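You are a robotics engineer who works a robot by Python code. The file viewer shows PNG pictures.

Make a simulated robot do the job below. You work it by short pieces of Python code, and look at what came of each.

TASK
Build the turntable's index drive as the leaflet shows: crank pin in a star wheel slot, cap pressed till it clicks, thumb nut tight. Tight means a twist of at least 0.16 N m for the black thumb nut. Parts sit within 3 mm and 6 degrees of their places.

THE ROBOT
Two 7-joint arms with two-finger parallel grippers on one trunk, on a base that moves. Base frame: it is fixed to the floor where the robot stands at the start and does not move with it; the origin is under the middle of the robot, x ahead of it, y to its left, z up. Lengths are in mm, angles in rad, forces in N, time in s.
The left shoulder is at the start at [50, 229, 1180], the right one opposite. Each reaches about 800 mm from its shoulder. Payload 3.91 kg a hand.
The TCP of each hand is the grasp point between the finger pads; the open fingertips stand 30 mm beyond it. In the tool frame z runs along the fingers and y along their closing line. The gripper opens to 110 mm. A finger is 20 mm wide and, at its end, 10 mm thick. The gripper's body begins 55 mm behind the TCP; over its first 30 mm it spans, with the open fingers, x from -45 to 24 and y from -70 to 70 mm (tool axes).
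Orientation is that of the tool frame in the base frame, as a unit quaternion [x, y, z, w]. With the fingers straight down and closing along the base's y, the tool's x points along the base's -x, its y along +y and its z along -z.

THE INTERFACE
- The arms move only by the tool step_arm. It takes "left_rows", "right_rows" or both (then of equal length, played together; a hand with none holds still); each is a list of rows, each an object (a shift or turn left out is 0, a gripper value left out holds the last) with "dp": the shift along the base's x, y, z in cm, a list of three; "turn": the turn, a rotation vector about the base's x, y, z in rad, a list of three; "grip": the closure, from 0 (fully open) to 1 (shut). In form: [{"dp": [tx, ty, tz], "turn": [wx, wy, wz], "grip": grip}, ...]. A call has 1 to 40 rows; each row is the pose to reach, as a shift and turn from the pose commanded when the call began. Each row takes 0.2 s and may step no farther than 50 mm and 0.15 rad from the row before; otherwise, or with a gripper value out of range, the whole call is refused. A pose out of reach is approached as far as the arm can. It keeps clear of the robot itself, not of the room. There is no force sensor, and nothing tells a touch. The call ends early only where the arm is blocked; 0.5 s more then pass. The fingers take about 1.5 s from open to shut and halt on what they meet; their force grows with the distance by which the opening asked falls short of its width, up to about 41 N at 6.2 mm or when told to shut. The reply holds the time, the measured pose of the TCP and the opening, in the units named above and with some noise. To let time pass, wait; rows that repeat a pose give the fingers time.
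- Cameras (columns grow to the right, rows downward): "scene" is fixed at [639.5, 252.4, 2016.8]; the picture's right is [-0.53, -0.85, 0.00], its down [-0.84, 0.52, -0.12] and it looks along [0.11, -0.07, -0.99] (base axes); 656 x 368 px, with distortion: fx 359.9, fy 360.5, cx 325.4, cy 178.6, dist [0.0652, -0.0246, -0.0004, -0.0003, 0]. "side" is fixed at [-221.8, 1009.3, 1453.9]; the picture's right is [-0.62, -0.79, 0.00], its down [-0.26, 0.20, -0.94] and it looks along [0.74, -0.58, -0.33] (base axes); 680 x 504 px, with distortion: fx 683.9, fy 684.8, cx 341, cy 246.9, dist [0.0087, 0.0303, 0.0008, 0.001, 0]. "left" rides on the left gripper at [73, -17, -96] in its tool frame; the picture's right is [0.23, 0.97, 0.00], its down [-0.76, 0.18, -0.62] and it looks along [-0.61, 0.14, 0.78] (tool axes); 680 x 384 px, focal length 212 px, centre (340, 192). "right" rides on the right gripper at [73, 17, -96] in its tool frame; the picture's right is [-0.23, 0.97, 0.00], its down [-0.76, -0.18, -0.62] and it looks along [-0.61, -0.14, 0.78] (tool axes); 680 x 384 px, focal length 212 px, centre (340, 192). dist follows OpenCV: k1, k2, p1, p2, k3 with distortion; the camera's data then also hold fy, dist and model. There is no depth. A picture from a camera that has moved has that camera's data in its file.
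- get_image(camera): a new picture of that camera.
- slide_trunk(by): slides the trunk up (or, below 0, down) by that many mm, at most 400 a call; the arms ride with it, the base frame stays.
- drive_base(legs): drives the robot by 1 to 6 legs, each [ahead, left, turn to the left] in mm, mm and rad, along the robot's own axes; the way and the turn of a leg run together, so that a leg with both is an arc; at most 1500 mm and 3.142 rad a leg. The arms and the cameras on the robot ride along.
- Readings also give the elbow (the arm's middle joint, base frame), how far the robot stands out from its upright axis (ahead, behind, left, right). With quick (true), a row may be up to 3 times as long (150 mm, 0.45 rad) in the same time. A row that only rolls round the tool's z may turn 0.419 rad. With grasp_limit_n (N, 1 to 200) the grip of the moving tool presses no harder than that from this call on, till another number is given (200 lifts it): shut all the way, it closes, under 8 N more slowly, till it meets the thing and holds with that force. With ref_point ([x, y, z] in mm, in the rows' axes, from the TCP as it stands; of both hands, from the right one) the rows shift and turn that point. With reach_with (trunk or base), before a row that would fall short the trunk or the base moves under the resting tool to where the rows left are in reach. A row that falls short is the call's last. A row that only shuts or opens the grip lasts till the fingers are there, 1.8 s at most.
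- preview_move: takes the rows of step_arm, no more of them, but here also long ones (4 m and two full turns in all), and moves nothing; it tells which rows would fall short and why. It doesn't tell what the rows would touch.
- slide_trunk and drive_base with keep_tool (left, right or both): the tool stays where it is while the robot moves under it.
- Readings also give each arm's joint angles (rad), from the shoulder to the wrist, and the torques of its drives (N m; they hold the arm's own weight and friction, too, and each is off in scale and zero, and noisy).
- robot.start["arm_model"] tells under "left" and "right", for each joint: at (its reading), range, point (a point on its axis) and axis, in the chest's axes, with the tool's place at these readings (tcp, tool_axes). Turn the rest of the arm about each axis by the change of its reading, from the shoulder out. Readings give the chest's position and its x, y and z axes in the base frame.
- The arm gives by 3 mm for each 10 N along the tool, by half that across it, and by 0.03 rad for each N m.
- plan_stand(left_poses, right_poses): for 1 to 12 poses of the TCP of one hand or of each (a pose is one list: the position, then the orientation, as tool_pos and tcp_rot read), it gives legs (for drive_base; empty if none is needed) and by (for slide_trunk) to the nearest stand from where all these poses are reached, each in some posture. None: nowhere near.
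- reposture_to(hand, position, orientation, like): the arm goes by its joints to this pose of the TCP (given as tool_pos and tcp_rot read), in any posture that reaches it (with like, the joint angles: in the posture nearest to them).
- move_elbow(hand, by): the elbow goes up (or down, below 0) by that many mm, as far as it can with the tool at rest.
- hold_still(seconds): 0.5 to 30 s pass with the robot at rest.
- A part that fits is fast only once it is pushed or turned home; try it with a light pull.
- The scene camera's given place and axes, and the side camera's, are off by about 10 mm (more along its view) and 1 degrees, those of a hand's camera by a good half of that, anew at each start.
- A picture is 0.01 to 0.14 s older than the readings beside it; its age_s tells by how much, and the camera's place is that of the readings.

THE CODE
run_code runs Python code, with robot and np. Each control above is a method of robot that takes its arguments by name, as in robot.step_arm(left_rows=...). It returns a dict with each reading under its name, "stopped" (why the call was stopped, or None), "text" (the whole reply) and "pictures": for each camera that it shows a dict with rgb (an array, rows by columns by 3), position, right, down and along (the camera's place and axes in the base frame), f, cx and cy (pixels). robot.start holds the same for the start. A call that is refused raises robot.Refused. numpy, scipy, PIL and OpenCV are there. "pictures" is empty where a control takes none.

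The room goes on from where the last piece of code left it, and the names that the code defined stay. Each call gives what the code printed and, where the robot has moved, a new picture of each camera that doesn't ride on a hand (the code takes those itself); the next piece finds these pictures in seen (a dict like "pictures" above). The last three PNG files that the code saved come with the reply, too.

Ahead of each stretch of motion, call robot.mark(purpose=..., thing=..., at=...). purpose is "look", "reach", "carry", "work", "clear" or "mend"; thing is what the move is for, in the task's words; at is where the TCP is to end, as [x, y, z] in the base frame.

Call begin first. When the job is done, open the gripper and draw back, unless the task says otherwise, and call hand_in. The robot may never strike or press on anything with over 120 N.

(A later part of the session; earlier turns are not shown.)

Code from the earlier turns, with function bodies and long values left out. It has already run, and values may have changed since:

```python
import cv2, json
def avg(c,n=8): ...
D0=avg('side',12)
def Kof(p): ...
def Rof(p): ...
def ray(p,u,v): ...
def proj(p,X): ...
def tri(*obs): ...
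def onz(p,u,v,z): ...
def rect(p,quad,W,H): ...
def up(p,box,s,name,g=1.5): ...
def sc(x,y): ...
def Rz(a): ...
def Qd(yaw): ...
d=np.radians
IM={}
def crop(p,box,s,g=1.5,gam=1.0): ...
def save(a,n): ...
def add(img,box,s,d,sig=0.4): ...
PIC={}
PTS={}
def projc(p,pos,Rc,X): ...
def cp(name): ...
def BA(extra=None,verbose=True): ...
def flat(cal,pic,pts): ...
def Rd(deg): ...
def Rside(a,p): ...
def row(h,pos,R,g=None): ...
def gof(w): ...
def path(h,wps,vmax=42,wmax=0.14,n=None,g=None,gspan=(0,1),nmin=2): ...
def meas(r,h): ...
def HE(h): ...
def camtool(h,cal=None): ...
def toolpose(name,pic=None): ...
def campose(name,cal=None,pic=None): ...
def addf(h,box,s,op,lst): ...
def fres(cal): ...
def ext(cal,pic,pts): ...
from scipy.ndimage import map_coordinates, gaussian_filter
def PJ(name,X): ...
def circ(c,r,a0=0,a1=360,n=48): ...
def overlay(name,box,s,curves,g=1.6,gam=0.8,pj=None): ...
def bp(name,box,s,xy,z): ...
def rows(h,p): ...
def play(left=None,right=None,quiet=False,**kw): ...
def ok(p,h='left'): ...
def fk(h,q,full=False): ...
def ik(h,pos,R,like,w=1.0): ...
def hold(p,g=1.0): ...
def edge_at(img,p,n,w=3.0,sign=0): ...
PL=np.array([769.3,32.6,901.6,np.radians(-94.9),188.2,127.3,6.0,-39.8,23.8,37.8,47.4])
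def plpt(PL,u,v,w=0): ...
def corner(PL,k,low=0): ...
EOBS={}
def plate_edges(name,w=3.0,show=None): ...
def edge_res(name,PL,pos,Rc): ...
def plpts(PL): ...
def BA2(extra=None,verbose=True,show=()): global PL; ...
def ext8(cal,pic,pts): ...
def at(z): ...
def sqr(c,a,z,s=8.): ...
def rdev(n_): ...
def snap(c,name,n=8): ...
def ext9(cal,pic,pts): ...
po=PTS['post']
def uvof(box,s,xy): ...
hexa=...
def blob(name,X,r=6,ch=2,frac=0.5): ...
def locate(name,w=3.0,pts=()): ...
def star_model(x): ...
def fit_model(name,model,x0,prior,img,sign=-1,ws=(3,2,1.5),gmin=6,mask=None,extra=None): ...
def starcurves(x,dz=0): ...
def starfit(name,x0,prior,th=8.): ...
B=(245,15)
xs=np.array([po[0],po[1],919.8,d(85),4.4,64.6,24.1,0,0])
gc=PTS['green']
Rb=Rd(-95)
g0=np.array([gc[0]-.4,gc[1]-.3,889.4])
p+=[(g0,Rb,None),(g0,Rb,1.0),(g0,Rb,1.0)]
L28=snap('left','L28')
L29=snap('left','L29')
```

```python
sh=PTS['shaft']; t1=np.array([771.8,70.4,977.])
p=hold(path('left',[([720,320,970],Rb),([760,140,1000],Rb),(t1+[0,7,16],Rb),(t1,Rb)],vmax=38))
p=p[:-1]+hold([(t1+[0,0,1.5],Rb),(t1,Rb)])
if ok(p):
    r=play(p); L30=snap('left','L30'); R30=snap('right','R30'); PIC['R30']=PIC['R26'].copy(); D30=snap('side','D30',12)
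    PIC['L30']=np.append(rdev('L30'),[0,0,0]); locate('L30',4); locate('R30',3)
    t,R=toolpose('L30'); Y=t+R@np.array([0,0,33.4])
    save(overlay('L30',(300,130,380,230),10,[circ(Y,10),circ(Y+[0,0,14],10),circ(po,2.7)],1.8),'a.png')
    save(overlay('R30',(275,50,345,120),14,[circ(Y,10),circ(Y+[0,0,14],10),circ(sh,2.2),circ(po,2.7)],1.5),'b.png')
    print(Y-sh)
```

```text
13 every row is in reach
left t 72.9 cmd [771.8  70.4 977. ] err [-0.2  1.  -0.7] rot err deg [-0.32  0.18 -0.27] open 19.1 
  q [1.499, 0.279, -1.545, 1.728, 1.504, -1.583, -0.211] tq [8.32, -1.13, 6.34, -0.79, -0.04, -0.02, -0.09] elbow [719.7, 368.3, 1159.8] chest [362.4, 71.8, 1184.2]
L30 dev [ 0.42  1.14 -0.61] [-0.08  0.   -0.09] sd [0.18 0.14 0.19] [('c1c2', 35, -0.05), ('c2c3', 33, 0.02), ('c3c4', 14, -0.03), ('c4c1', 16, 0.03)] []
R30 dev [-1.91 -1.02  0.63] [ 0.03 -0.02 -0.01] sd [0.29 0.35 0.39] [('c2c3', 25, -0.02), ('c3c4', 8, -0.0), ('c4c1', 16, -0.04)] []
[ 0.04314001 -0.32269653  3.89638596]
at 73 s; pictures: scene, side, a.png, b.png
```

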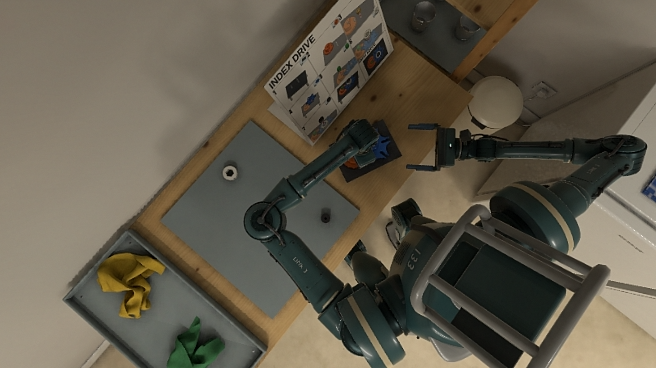

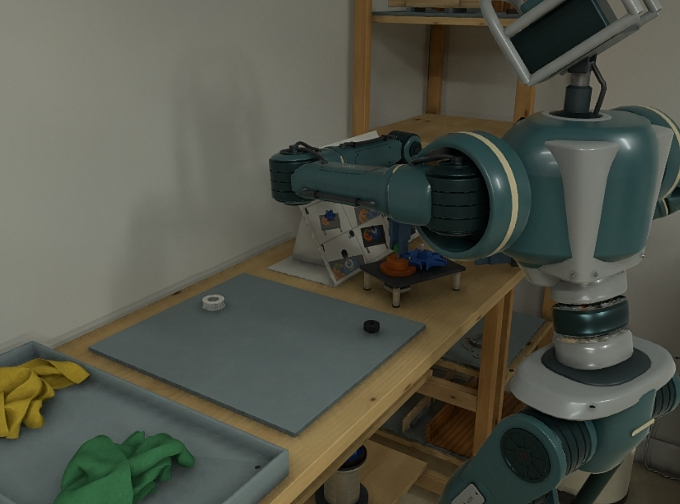

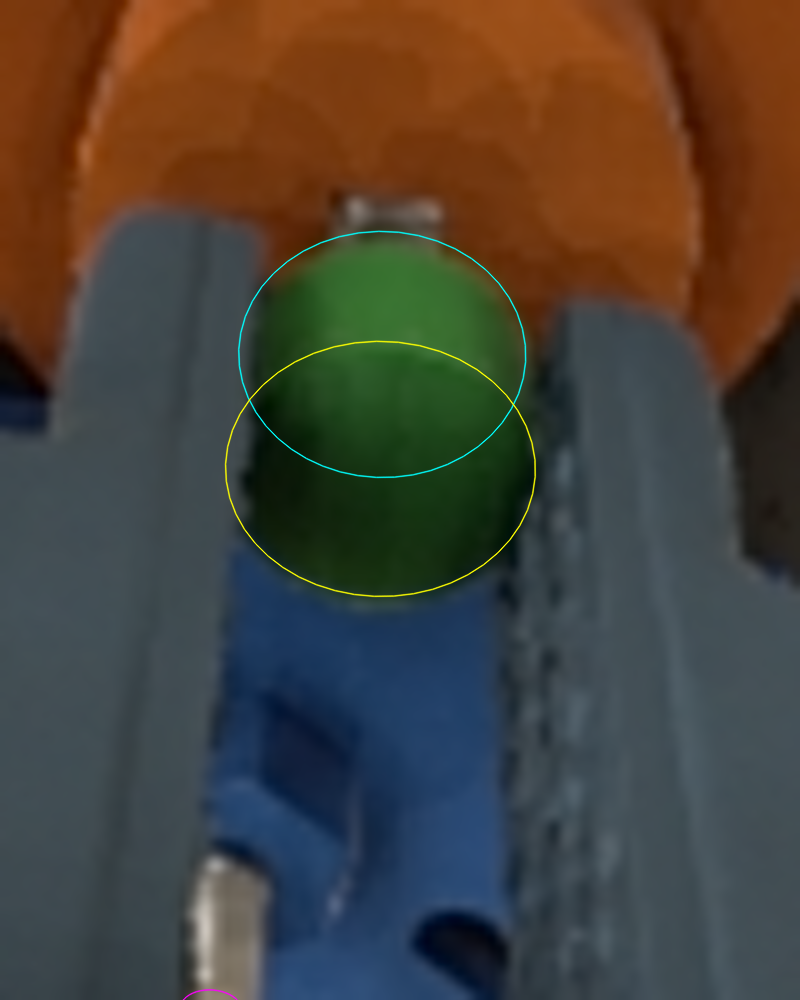

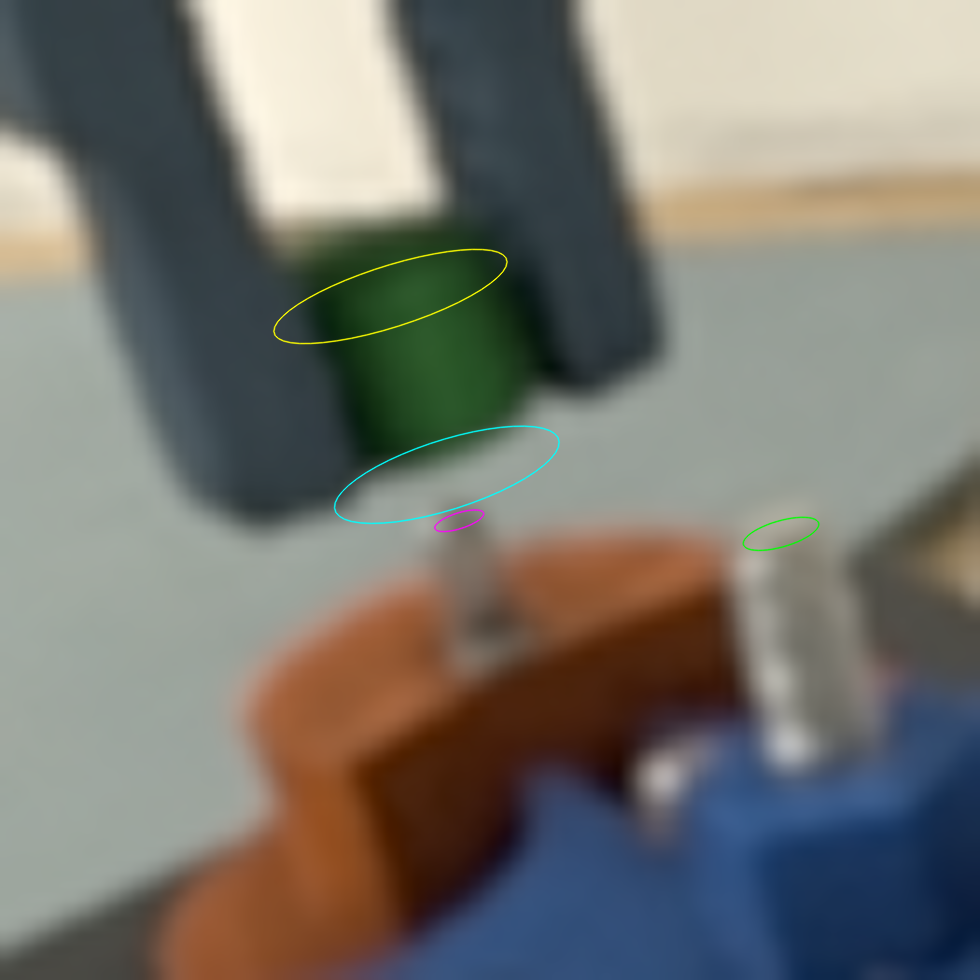

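```python
def tipbox(name,op):
    t,R=toolpose(name); out=[]
    for sy in(-1,1):
        out.append(np.array([t+R@np.array([x,sy*y,30]) for x,y in[(9.25,op/2),(-9.25,op/2),(-9.25,op/2+10),(9.25,op/2+10),(9.25,op/2)]]))
    return out
t,R=toolpose('L30')
a=overlay('R30',(280,55,330,105),13,tipbox('L30',19.1)+[circ(t+R@np.array([0,0,33.4]),9.75)],1.8,.7)
b=overlay('D30',(385,228,415,258),22,tipbox('L30',19.1)+[circ(t+R@np.array([0,0,33.4]),9.75),circ(sh,2.5)],2.5,.7)
save(np.hstack([a,b[:650,:650]]),'a.png')
save(np.hstack([crop(D0,(272,330,296,356),25,1.8,.8),overlay('D0',(272,330,296,356),25,[circ([gc[0],gc[1],856],9.75),circ([gc[0],gc[1],870],9.75)],1.8)]),'b.png')
save(np.hstack([crop(IM[n_],(315,145,362,197),9,2.0,.7) for n_ in('L28','L29','L30')]),'c.png')
```

```text
at 73 s; pictures: a.png, b.png, c.png
```

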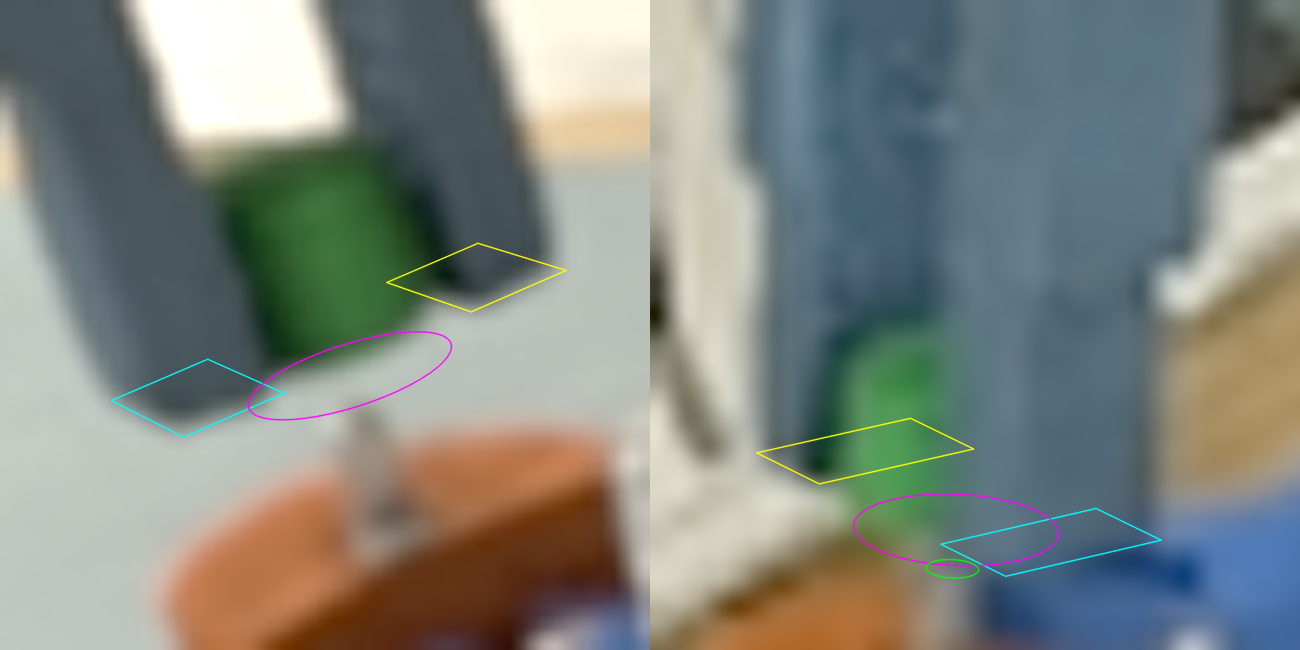

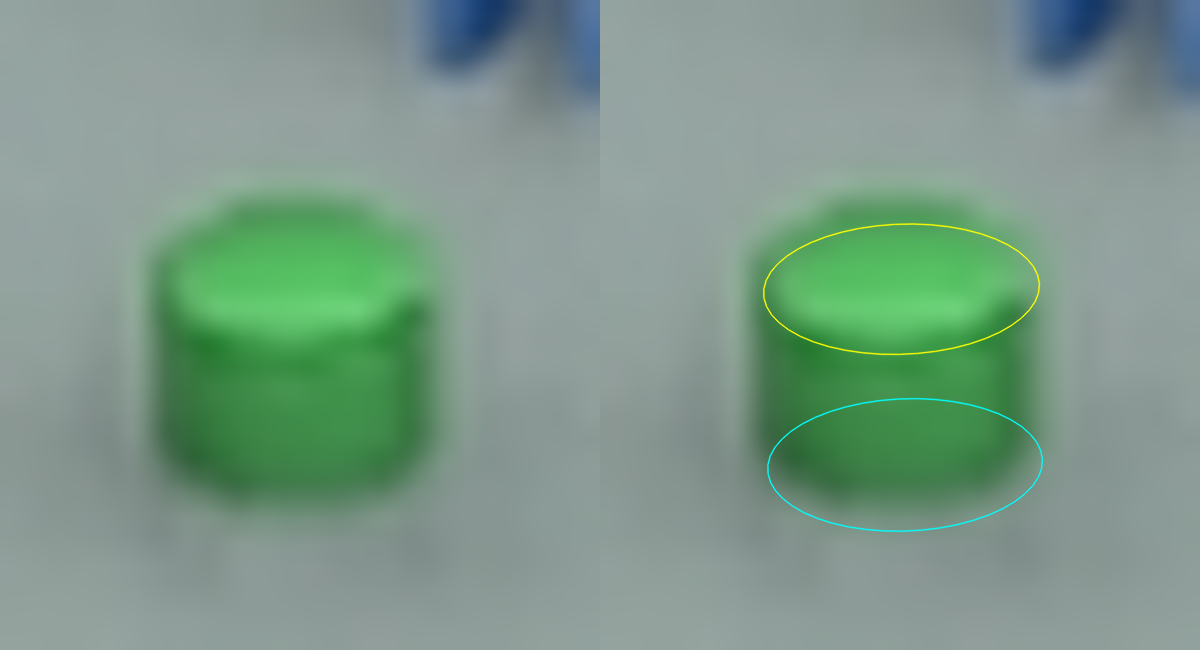

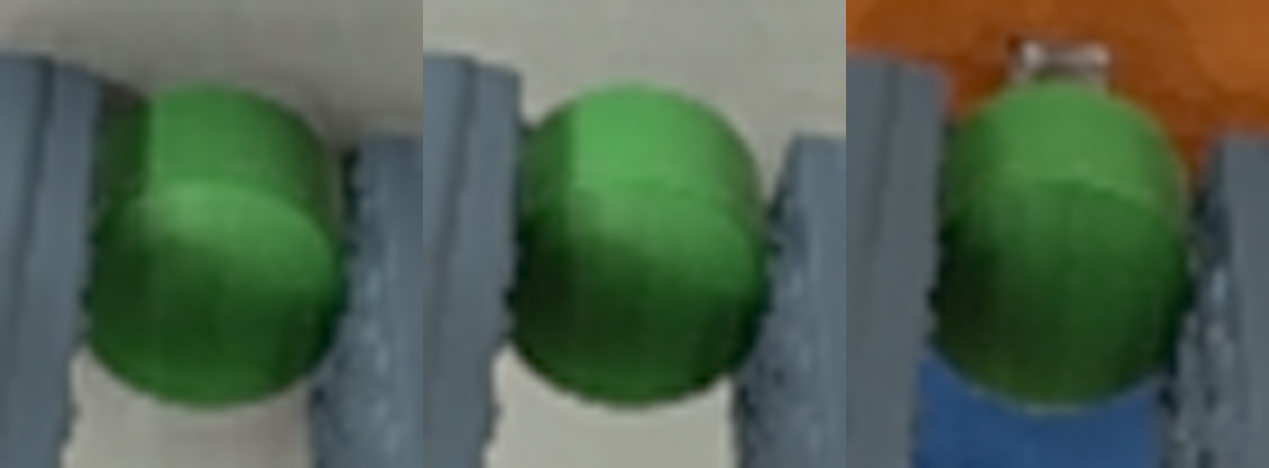

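```python
tx=np.array([771.8,70.4,0])
def look(n_,pts=()):
    snap('left','L'+n_,6); snap('right','R'+n_,6); PIC['R'+n_]=PIC['R30'].copy(); PIC['L'+n_]=np.append(rdev('L'+n_)+[0,.7,0],[0,0,0])
    print('read dev',rdev('L'+n_).round(1))
    locate('L'+n_,4,pts); t,R=toolpose('L'+n_); print('TCP',t.round(2)); return t,R
r=play(hold([(at(z),Rb) for z in (975,972,969,966,964)])); t,R=look('31')
save(np.hstack([crop(IM['L31'],(305,135,375,205),9,2.0,.7),crop(IM['R31'],(275,55,345,125),9,1.8,.7)]),'a.png')
```

```text
left t 74.2 cmd [771.8  70.4 964. ] err [0.4 1.2 0.2] rot err deg [-0.32  0.18 -0.27] open 19.1 
  q [1.478, 0.279, -1.559, 1.724, 1.484, -1.566, -0.215] tq [8.31, -1.03, 6.11, -0.39, -0.15, -0.05, -0.04] elbow [716.4, 371.6, 1159.2] chest [362.3, 71.8, 1184.2]
read dev [ 0.2  0.9 -0.4]
L31 dev [0.5  1.12 0.05] [ 0.13 -0.11 -0.17] sd [0.27 0.15 0.18] [('c1c2', 33, -0.02), ('c2c3', 34, -0.09), ('c3c4', 19, 0.53), ('c4c1', 15, -0.08)] []
TCP [772.3   71.52 964.05]
at 74 s; pictures: scene, side, a.png
```

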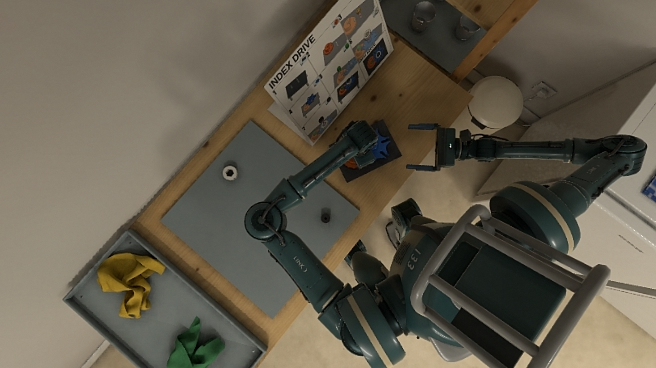

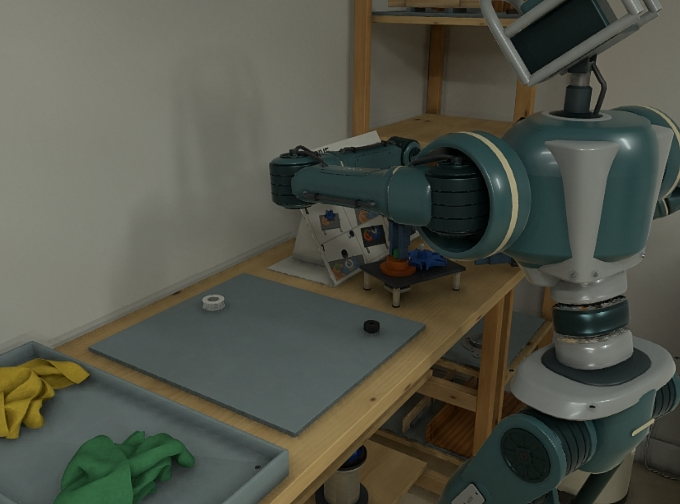

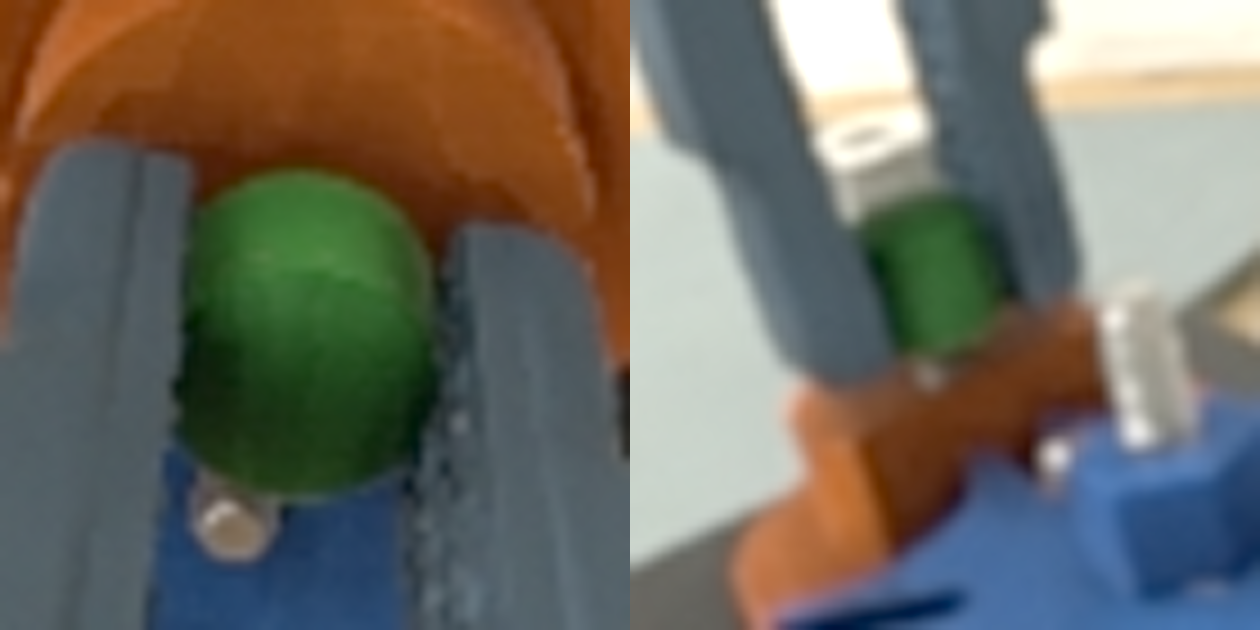

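```python
robot.mark(purpose='work',thing='green cap',at=at(960).tolist())
r=play(hold([(at(z),Rb) for z in (962,960,958,956,954)])); t,R=look('32')
save(np.hstack([crop(IM['L32'],(305,135,375,205),9,2.0,.7),crop(IM['R32'],(275,55,345,125),9,1.8,.7)]),'a.png')
```

```text
left t 75.5 cmd [771.8  70.4 954. ] err [0.5 0.8 5.8] rot err deg [-0.32  0.01 -0.27] open 19.1 
  q [1.47, 0.276, -1.564, 1.721, 1.471, -1.56, -0.215] tq [5.25, -0.44, 2.92, -0.64, -0.11, 0.22, -0.08] elbow [717.7, 364.6, 1159.1] chest [361.5, 71.9, 1184.1]
read dev [-0.   0.8  5.9]
L32 dev [0.62 1.65 6.56] [-0.75  0.03  0.01] sd [0.17 0.13 0.18] [('c1c2', 33, -0.06), ('c2c3', 35, 0.09), ('c3c4', 13, -0.14), ('c4c1', 15, 0.1)] []
TCP [772.42  72.05 960.56]
at 76 s; pictures: scene, side, a.png
```

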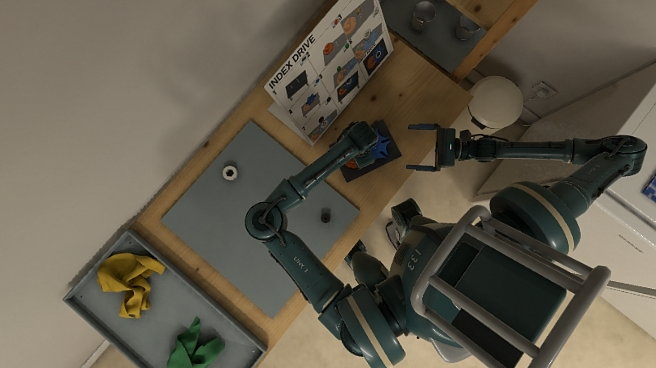

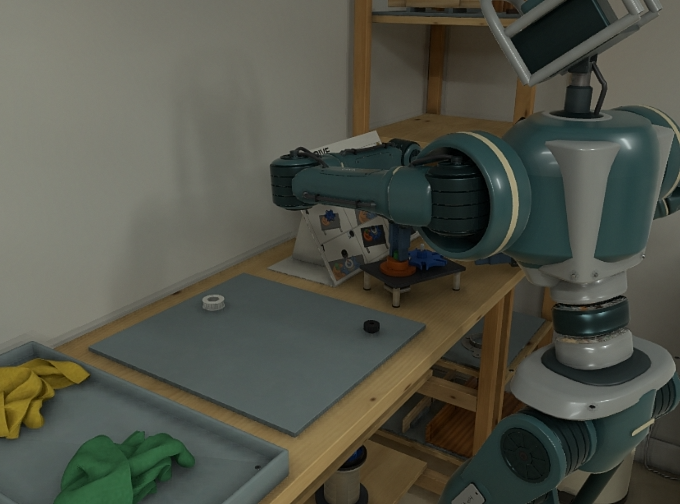

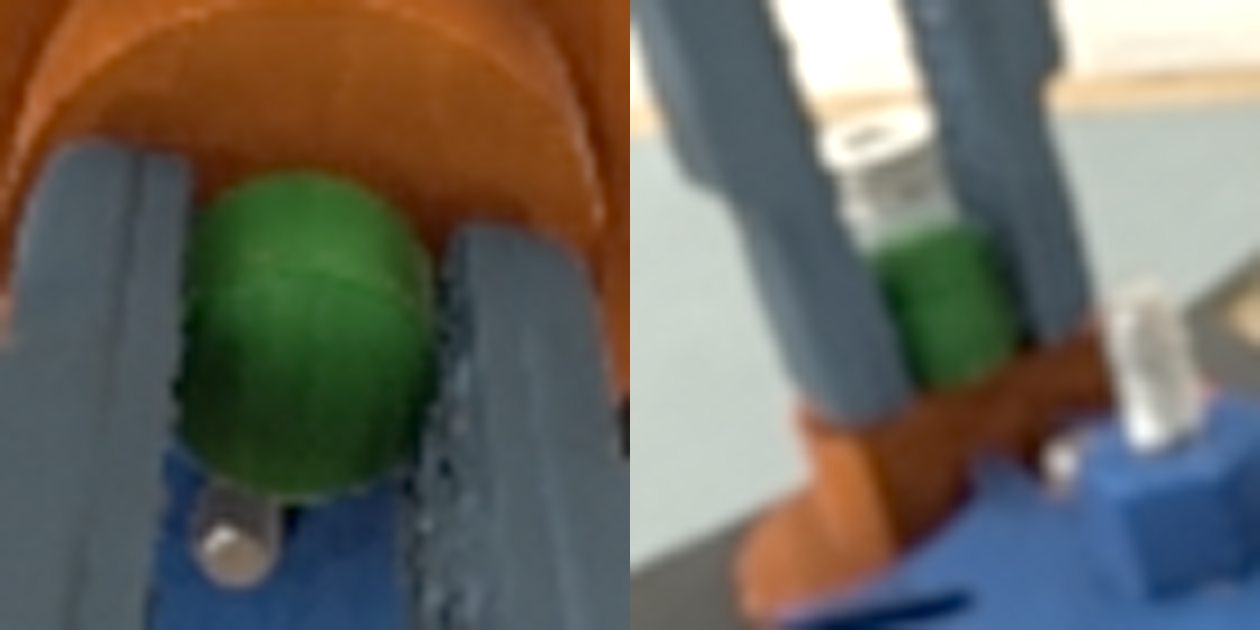

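```python
r=play(hold([(at(z),Rb) for z in (952,950,948)])); t,R=look('33')
r=play(hold([(at(z),Rb) for z in (953,958,961,962.5,963)])); t,R=look('34')
save(np.vstack([np.hstack([crop(IM['L'+k],(305,135,375,205),7,2.0,.7),crop(IM['R'+k],(275,55,345,125),7,1.8,.7)]) for k in('33','34')]),'a.png')
```

```text
left t 76.3 cmd [771.8  70.4 948. ] err [ 0.5  0.8 11.8] rot err deg [-0.25 -0.23 -0.03] open 19.1 
  q [1.484, 0.276, -1.581, 1.719, 1.484, -1.546, -0.215] tq [1.8, -0.91, -0.34, -1.38, -0.56, 0.56, -0.01] elbow [715.6, 363.6, 1156.2] chest [362.0, 73.2, 1184.2]
read dev [-0.1  0.8 11.9]
L33 dev [ 0.71  1.65 12.55] [-0.76  0.03 -0.03] sd [0.17 0.13 0.18] [('c1c2', 33, -0.04), ('c2c3', 33, 0.08), ('c3c4', 13, -0.14), ('c4c1', 16, 0.07)] []
TCP [772.51  72.05 960.55]
left t 77.4 cmd [771.8  70.4 963. ] err [ 0.6  0.8 -3.2] rot err deg [-0.25 -0.07 -0.11] open 19.1 
  q [1.485, 0.278, -1.578, 1.724, 1.487, -1.55, -0.211] tq [9.89, -0.47, 7.99, -0.34, -0.03, -0.21, -0.05] elbow [715.8, 367.6, 1155.6] chest [364.0, 72.8, 1184.2]
read dev [ 1.   0.5 -3.4]
L34 dev [ 0.47  1.64 -2.45] [-0.75  0.03 -0.  ] sd [0.17 0.13 0.18] [('c1c2', 34, -0.09), ('c2c3', 34, 0.1), ('c3c4', 13, -0.17), ('c4c1', 15, 0.12)] []
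TCP [772.27  72.04 960.55]
at 77 s; pictures: scene, side, a.png
```

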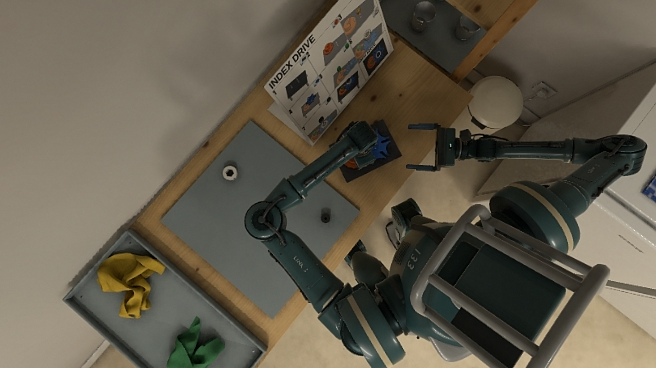

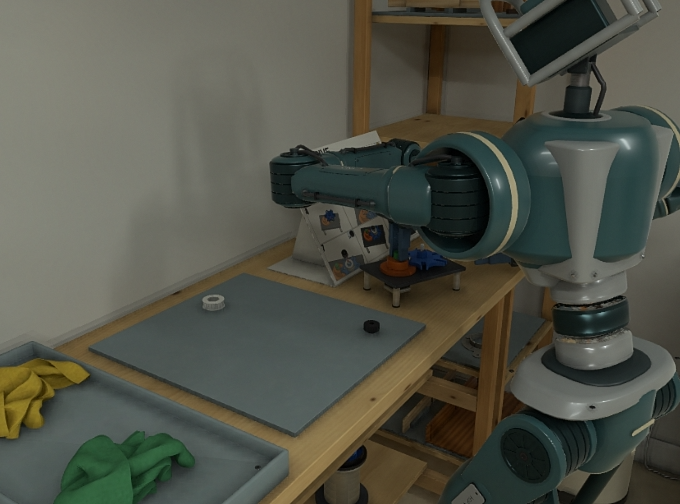

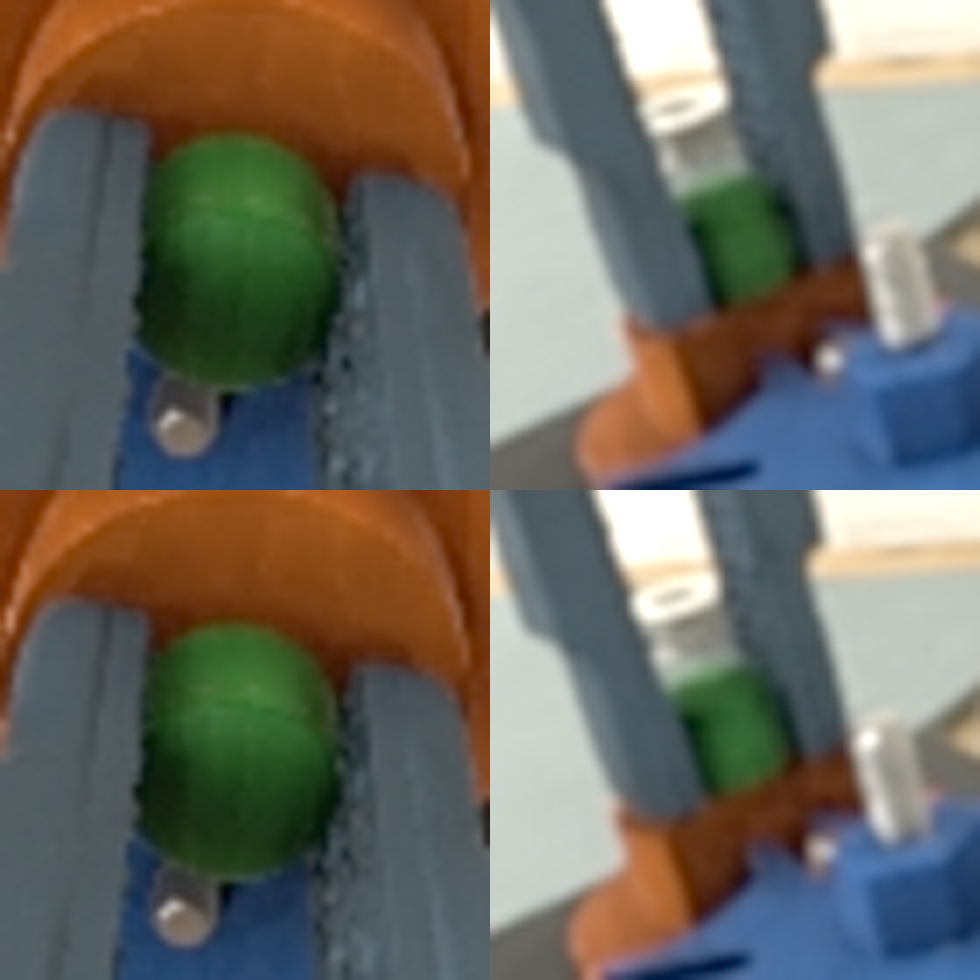

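```python
wh=PTS['white']
def topview(name,c,z,half,s=12,g=1.5):
    xs=np.arange(-half,half,1/s); X,Y=np.meshgrid(xs,xs)
    W=np.stack([c[0]+X,c[1]-Y,np.full_like(X,z)],-1).reshape(-1,3)   # picture right = +x, up = +y
    uv=PJ(name,W).reshape(len(xs),len(xs),2).astype(np.float32)
    return np.clip(cv2.remap(IM[name]['flt'].astype(np.float32),uv[...,0],uv[...,1],cv2.INTER_CUBIC)*g,0,255).astype(np.uint8)
def hexang(name,c,z,r0=10.5,r1=13.5):
    a=np.radians(np.arange(0,360,2.)); v=0
    for r_ in np.linspace(r0,r1,7):
        uv=PJ(name,np.stack([c[0]+r_*np.cos(a),c[1]+r_*np.sin(a),np.full(len(a),z)],1))
        v=v+map_coordinates(IM[name]['flt'].mean(2),[uv[:,1],uv[:,0]],order=3)
    F=(-v*np.exp(6j*a)).sum(); return np.degrees(np.angle(F))/6%60
for n_ in ('L1','R1','S0'): print(n_,hexang(n_,wh,wh[2]))
save(np.hstack([topview(n_,wh,wh[2],28,8) for n_ in('L1','R1','S0')]),'a.png')
```

```text
L1 54.56706379695579
R1 51.87096487599074
S0 52.639323995643025
at 77 s; pictures: a.png
```

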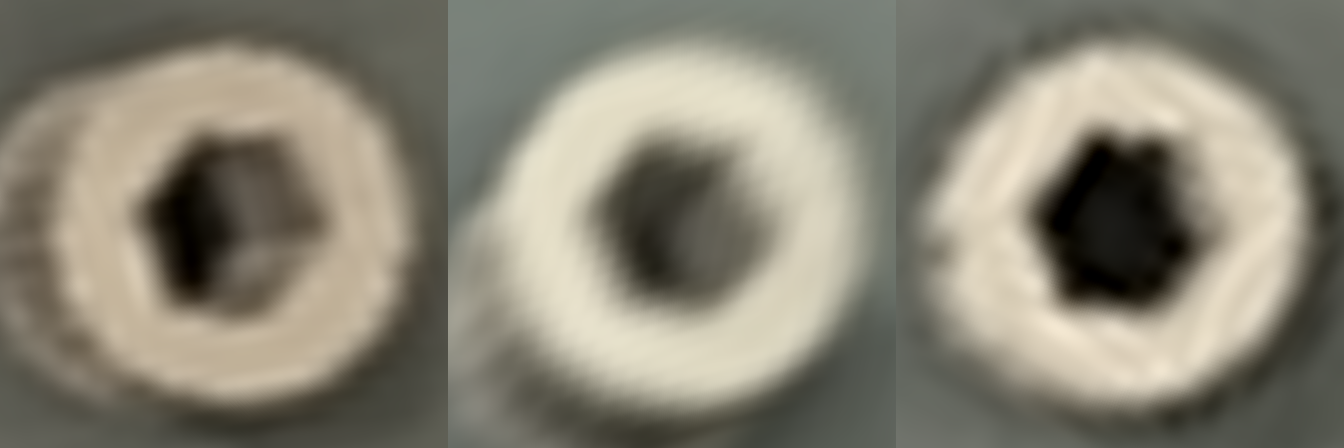

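```python
robot.mark(purpose='clear',thing='green cap',at=at(990).tolist())
r=play([(at(960.5),Rb,1.0),(at(960.5),Rb,gof(36))])
L35=snap('left','L35')
Rw=Rd(-67)
p=path('left',[(at(985)+[0,4,0],Rb),([800,200,1010],Rd(-88)),([890,370,975],Rd(-72)),([wh[0]-1,wh[1]-2,930],Rw),([wh[0],wh[1],913],Rw)],g=gof(64),gspan=(.25,.7),vmax=38)
robot.mark(purpose='reach',thing='white ring',at=[wh[0],wh[1],890])
if ok(p):
    r=play(p); L36=snap('left','L36'); R36=snap('right','R36'); S36=snap('scene','S36',10); D36=snap('side','D36',10); PIC['L36']=np.append(rdev('L36')*.6,[0,0,0]); PIC['R36']=PIC['R30'].copy()
    save(overlay('L36',(270,100,410,225),8,[circ(wh,22),circ([wh[0],wh[1],857],22),hexa(wh,d(53),22.6,wh[2])],1.3),'a.png')
    locate('R36'); save(overlay('R36',(255,50,395,150),9,[circ([sh[0],sh[1],928.8],9.75),[PTS[k] for k in('c1','c2','c3')]],1.6),'b.png')
    plate_edges('S36'); print([(a+b,len(e),float(np.round(np.median(r),2))) for (a,b,_,e),r in zip(EOBS['S36'],edge_res('S36',PL,*campose('S36')))]); del EOBS['S36']
```

```text
left t 78.1 cmd [771.8  70.4 960.5] err [ 1.   0.5 -0.9] rot err deg [ 0.23 -0.25 -0.11] open 36.0 
  q [1.487, 0.272, -1.581, 1.721, 1.482, -1.553, -0.208] tq [8.24, -1.01, 6.43, -0.82, -0.04, -0.02, -0.06] elbow [717.1, 365.7, 1157.3] chest [363.8, 73.0, 1184.4]
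16 every row is in reach
left t 81.8 cmd [929.5 425.5 913. ] err [ 1.9  1.1 -0.3] rot err deg [-0.13 -0.19 -0.16] open 63.5 
  q [1.384, 0.784, -1.511, 1.117, 1.484, -1.445, -0.838] tq [9.29, 0.45, 5.82, -0.87, -0.03, 0.02, -0.08] elbow [645.2, 505.8, 1140.2] chest [363.8, 72.5, 1184.9]
R36 dev [-1.74 -0.93  0.6 ] [ 0.02 -0.01  0.  ] sd [0.27 0.35 0.38] [('c2c3', 23, 0.13), ('c3c4', 7, -0.01), ('c4c1', 14, -0.0)] []
[('c1c2', 36, 0.06), ('c2c3', 36, -0.0), ('c3c4', 32, 0.3), ('c4c1', 31, 0.16)]
at 82 s; pictures: scene, side, a.png, b.png
```

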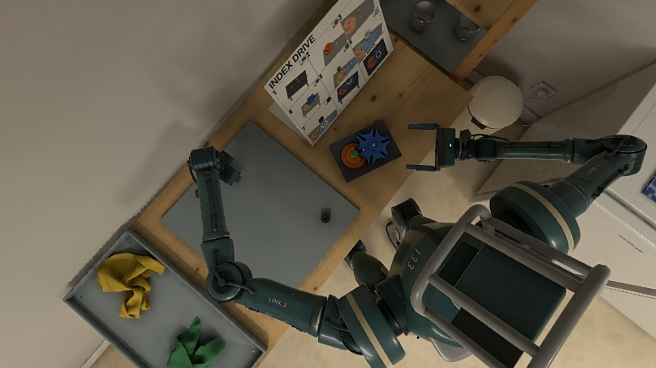

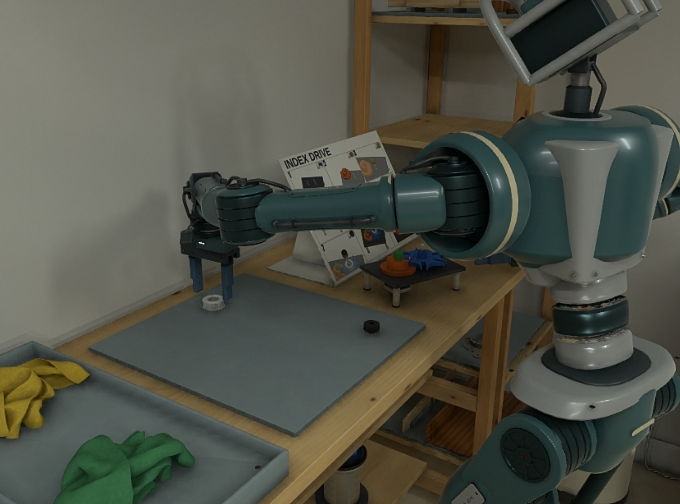

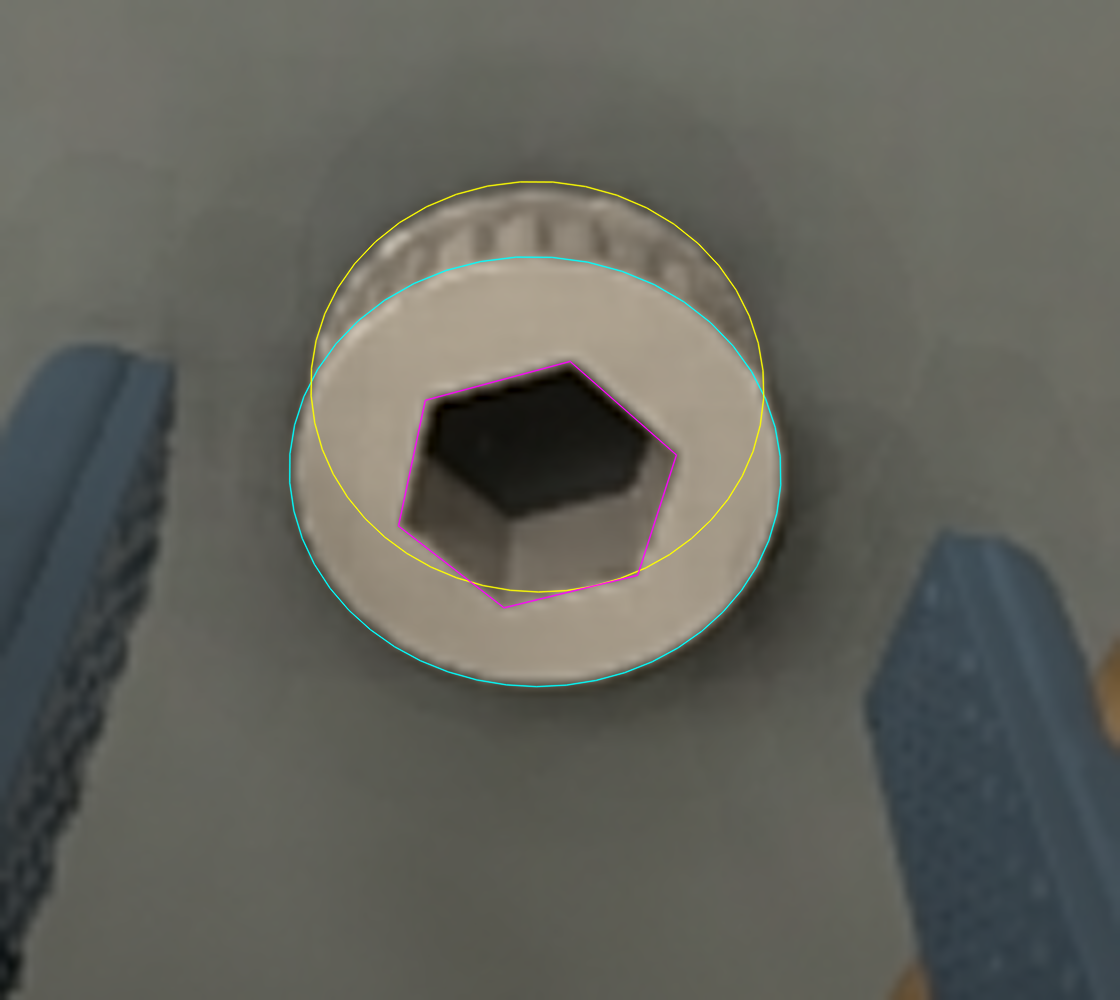

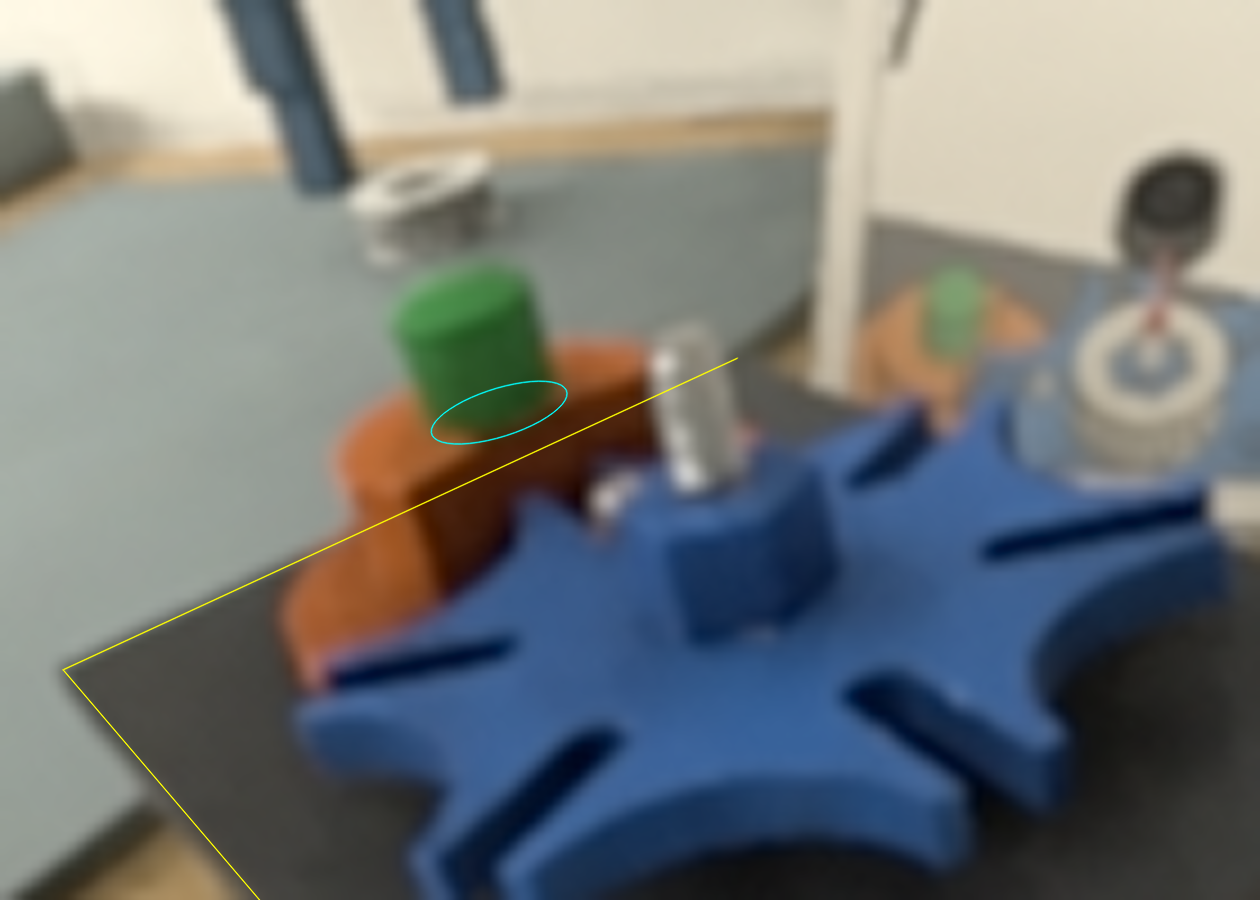

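```python
g0=np.array([wh[0]-.6,wh[1]-.2,888.0])
p=path('left',[(g0,Rw)],vmax=10,g=gof(57))
p+=[(g0,Rw,None),(g0,Rw,1.0),(g0,Rw,1.0)]
r=play(p); L37=snap('left','L37')
robot.mark(purpose='carry',thing='white ring',at=[766.1,7.4,950.5])
r=play(hold(path('left',[(g0+[-4,-8,30],Rw)],vmax=14))); L38=snap('left','L38')
save(np.hstack([crop(L37,(285,115,395,225),6,1.3,.8),crop(L38,(285,115,395,225),6,1.3,.8)]),'a.png')
```

```text
left t 83.8 cmd [928.9 425.3 888. ] err [ 0.8 -0.3  0.6] rot err deg [-0.16 -0.03 -0.16] open 42.6 
  q [1.374, 0.775, -1.566, 1.103, 1.506, -1.388, -0.838] tq [8.07, 0.41, 4.61, -0.88, -0.2, 0.09, -0.04] elbow [643.3, 506.1, 1135.2] chest [362.2, 72.5, 1181.2]
left t 85.0 cmd [924.9 417.3 918. ] err [1.2 0.8 1.1] rot err deg [-0.16 -0.03 -0.16] open 42.6 
  q [1.417, 0.799, -1.546, 1.173, 1.506, -1.449, -0.796] tq [9.36, 0.3, 6.24, -0.85, 0.05, -0.13, -0.09] elbow [643.5, 508.9, 1147.7] chest [362.7, 72.8, 1181.2]
at 85 s; pictures: scene, side, a.png
```

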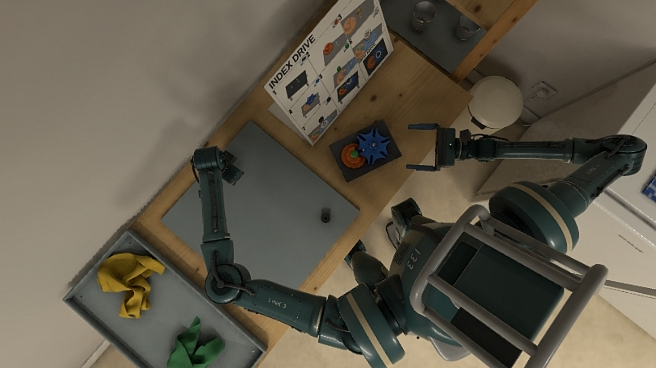

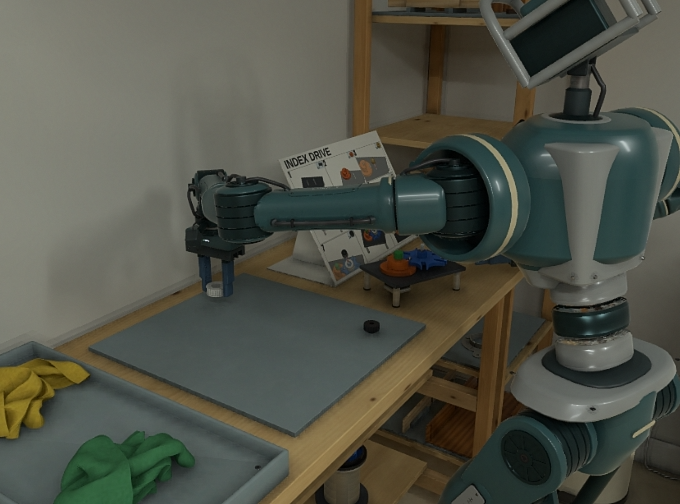

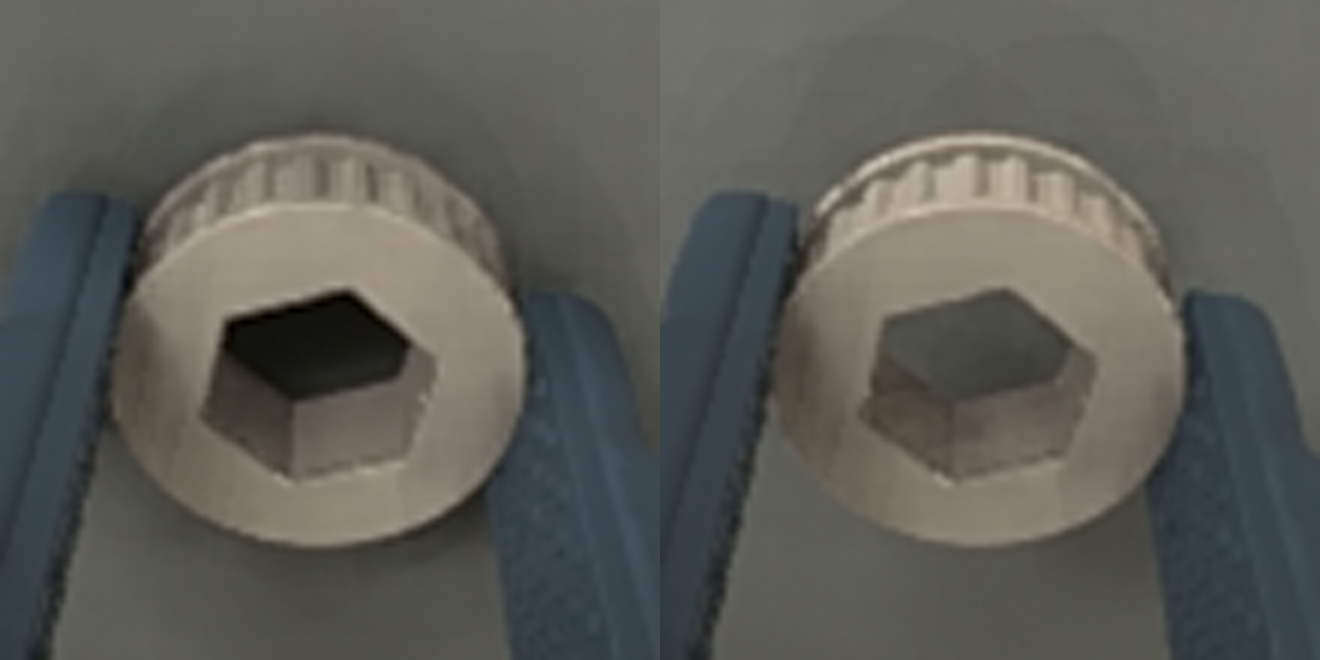

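```python
def ring_model(x):
    # cx,cy,z,angle,across flats,outer radius
    P_=[];N_=[]
    for k in range(6):
        a=x[3]+np.pi/6+k*np.pi/3; e=np.array([np.cos(a),np.sin(a),0]); f=np.array([-e[1],e[0],0])
        for s in np.linspace(-4.5,4.5,7): P_.append(e*x[4]/2+f*s); N_.append(-e)
    return np.array(P_)+x[:3],np.array(N_)
for nm in ('L36','L37','L38'):
    t,R=toolpose(nm); a_=np.arctan2(R[1,0],R[0,0])
    Y=wh if nm=='L36' else t+R@np.array([0,0,15.2])
    x,sd,n,e=fit_model(nm,ring_model,np.array([*Y,a_,22.,22]),np.array([3,3,.05,.1,1,1]),IM[nm]['flt'][...,0].astype(float),gmin=2)
    print(nm,x.round(2),n,round(e,2),'tool',(R.T@(x[:3]-t)).round(2),'ang in tool',np.degrees(x[3]-a_).round(2),np.degrees(sd[3]).round(2))
ring_t=R.T@(x[:3]-t); ring_a=np.degrees(x[3]-a_)
# star angle from slot tips in L26
B=(245,45); tp=[((197,353),(126,441)),((1040,607),(1040,692)),((414,1043),(483,1060))]
for a,b in tp:
    m=(bp('L26',B,6,a,919.5)+bp('L26',B,6,b,919.5))/2; v=m-po; print(np.degrees(np.arctan2(v[1],v[0]))%60+60,np.hypot(*v[:2]))
xs,sd,n,e=starfit('L26',[po[0],po[1],919.5,d(82),4.4,64.6,24.1,0,0],[1,1,.3,.05,.2,.2,.3,.003,.003],7.) if False else (None,0,0,0)
def starfit_top(name,x0,prior):
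    f=IM[name]['flt']; img=f[...,2].astype(float)
    def mask(uv,n):
        u,v=np.round(uv-2.5*n).astype(int); c=f[v,u]; u,v=np.round(uv+2.5*n).astype(int); o=f[v,u]; return c[2]>2.0*c[0] and c[2]>35 and o[2]<0.7*c[2]
    return fit_model(name,star_model,np.array(x0,float),np.array(prior,float),img,mask=mask,gmin=3,ws=(2,1.5))
xs,sd,n,e=starfit_top('L26',[po[0],po[1],919.5,d(82),4.4,64.6,24.1,0,0],[1,1,.3,.05,.2,.2,.3,.003,.003]); print(xs.round(2),np.degrees(xs[3]),n,e)
save(overlay('L26',(245,45,435,235),6,starcurves(xs)+[hexa(xs,xs[3],21.5,934.3)],1.8),'a.png')
```

```text
L36 [929.74 425.68 873.57   1.96  22.48  22.  ] 42 0.08 tool [-0.   -0.68 39.4 ] ang in tool -0.73 0.84
L37 [928.51 425.88 872.8    1.97  22.52  22.  ] 42 0.11 tool [ 0.71 -0.11 15.2 ] ang in tool 0.0 0.83
L38 [924.44 417.98 902.8    1.98  22.62  22.  ] 42 0.11 tool [ 0.83 -0.13 15.2 ] ang in tool 0.2 0.76
82.58849137113211 54.361866392794326
81.05390116116475 54.88326627236501
81.9611538690035 53.585139714348784
[766.69   8.43 919.45   1.42   4.49  63.94  24.08   0.     0.  ] 81.48623201996921 93 0.10246395751287035
at 85 s; pictures: a.png
```

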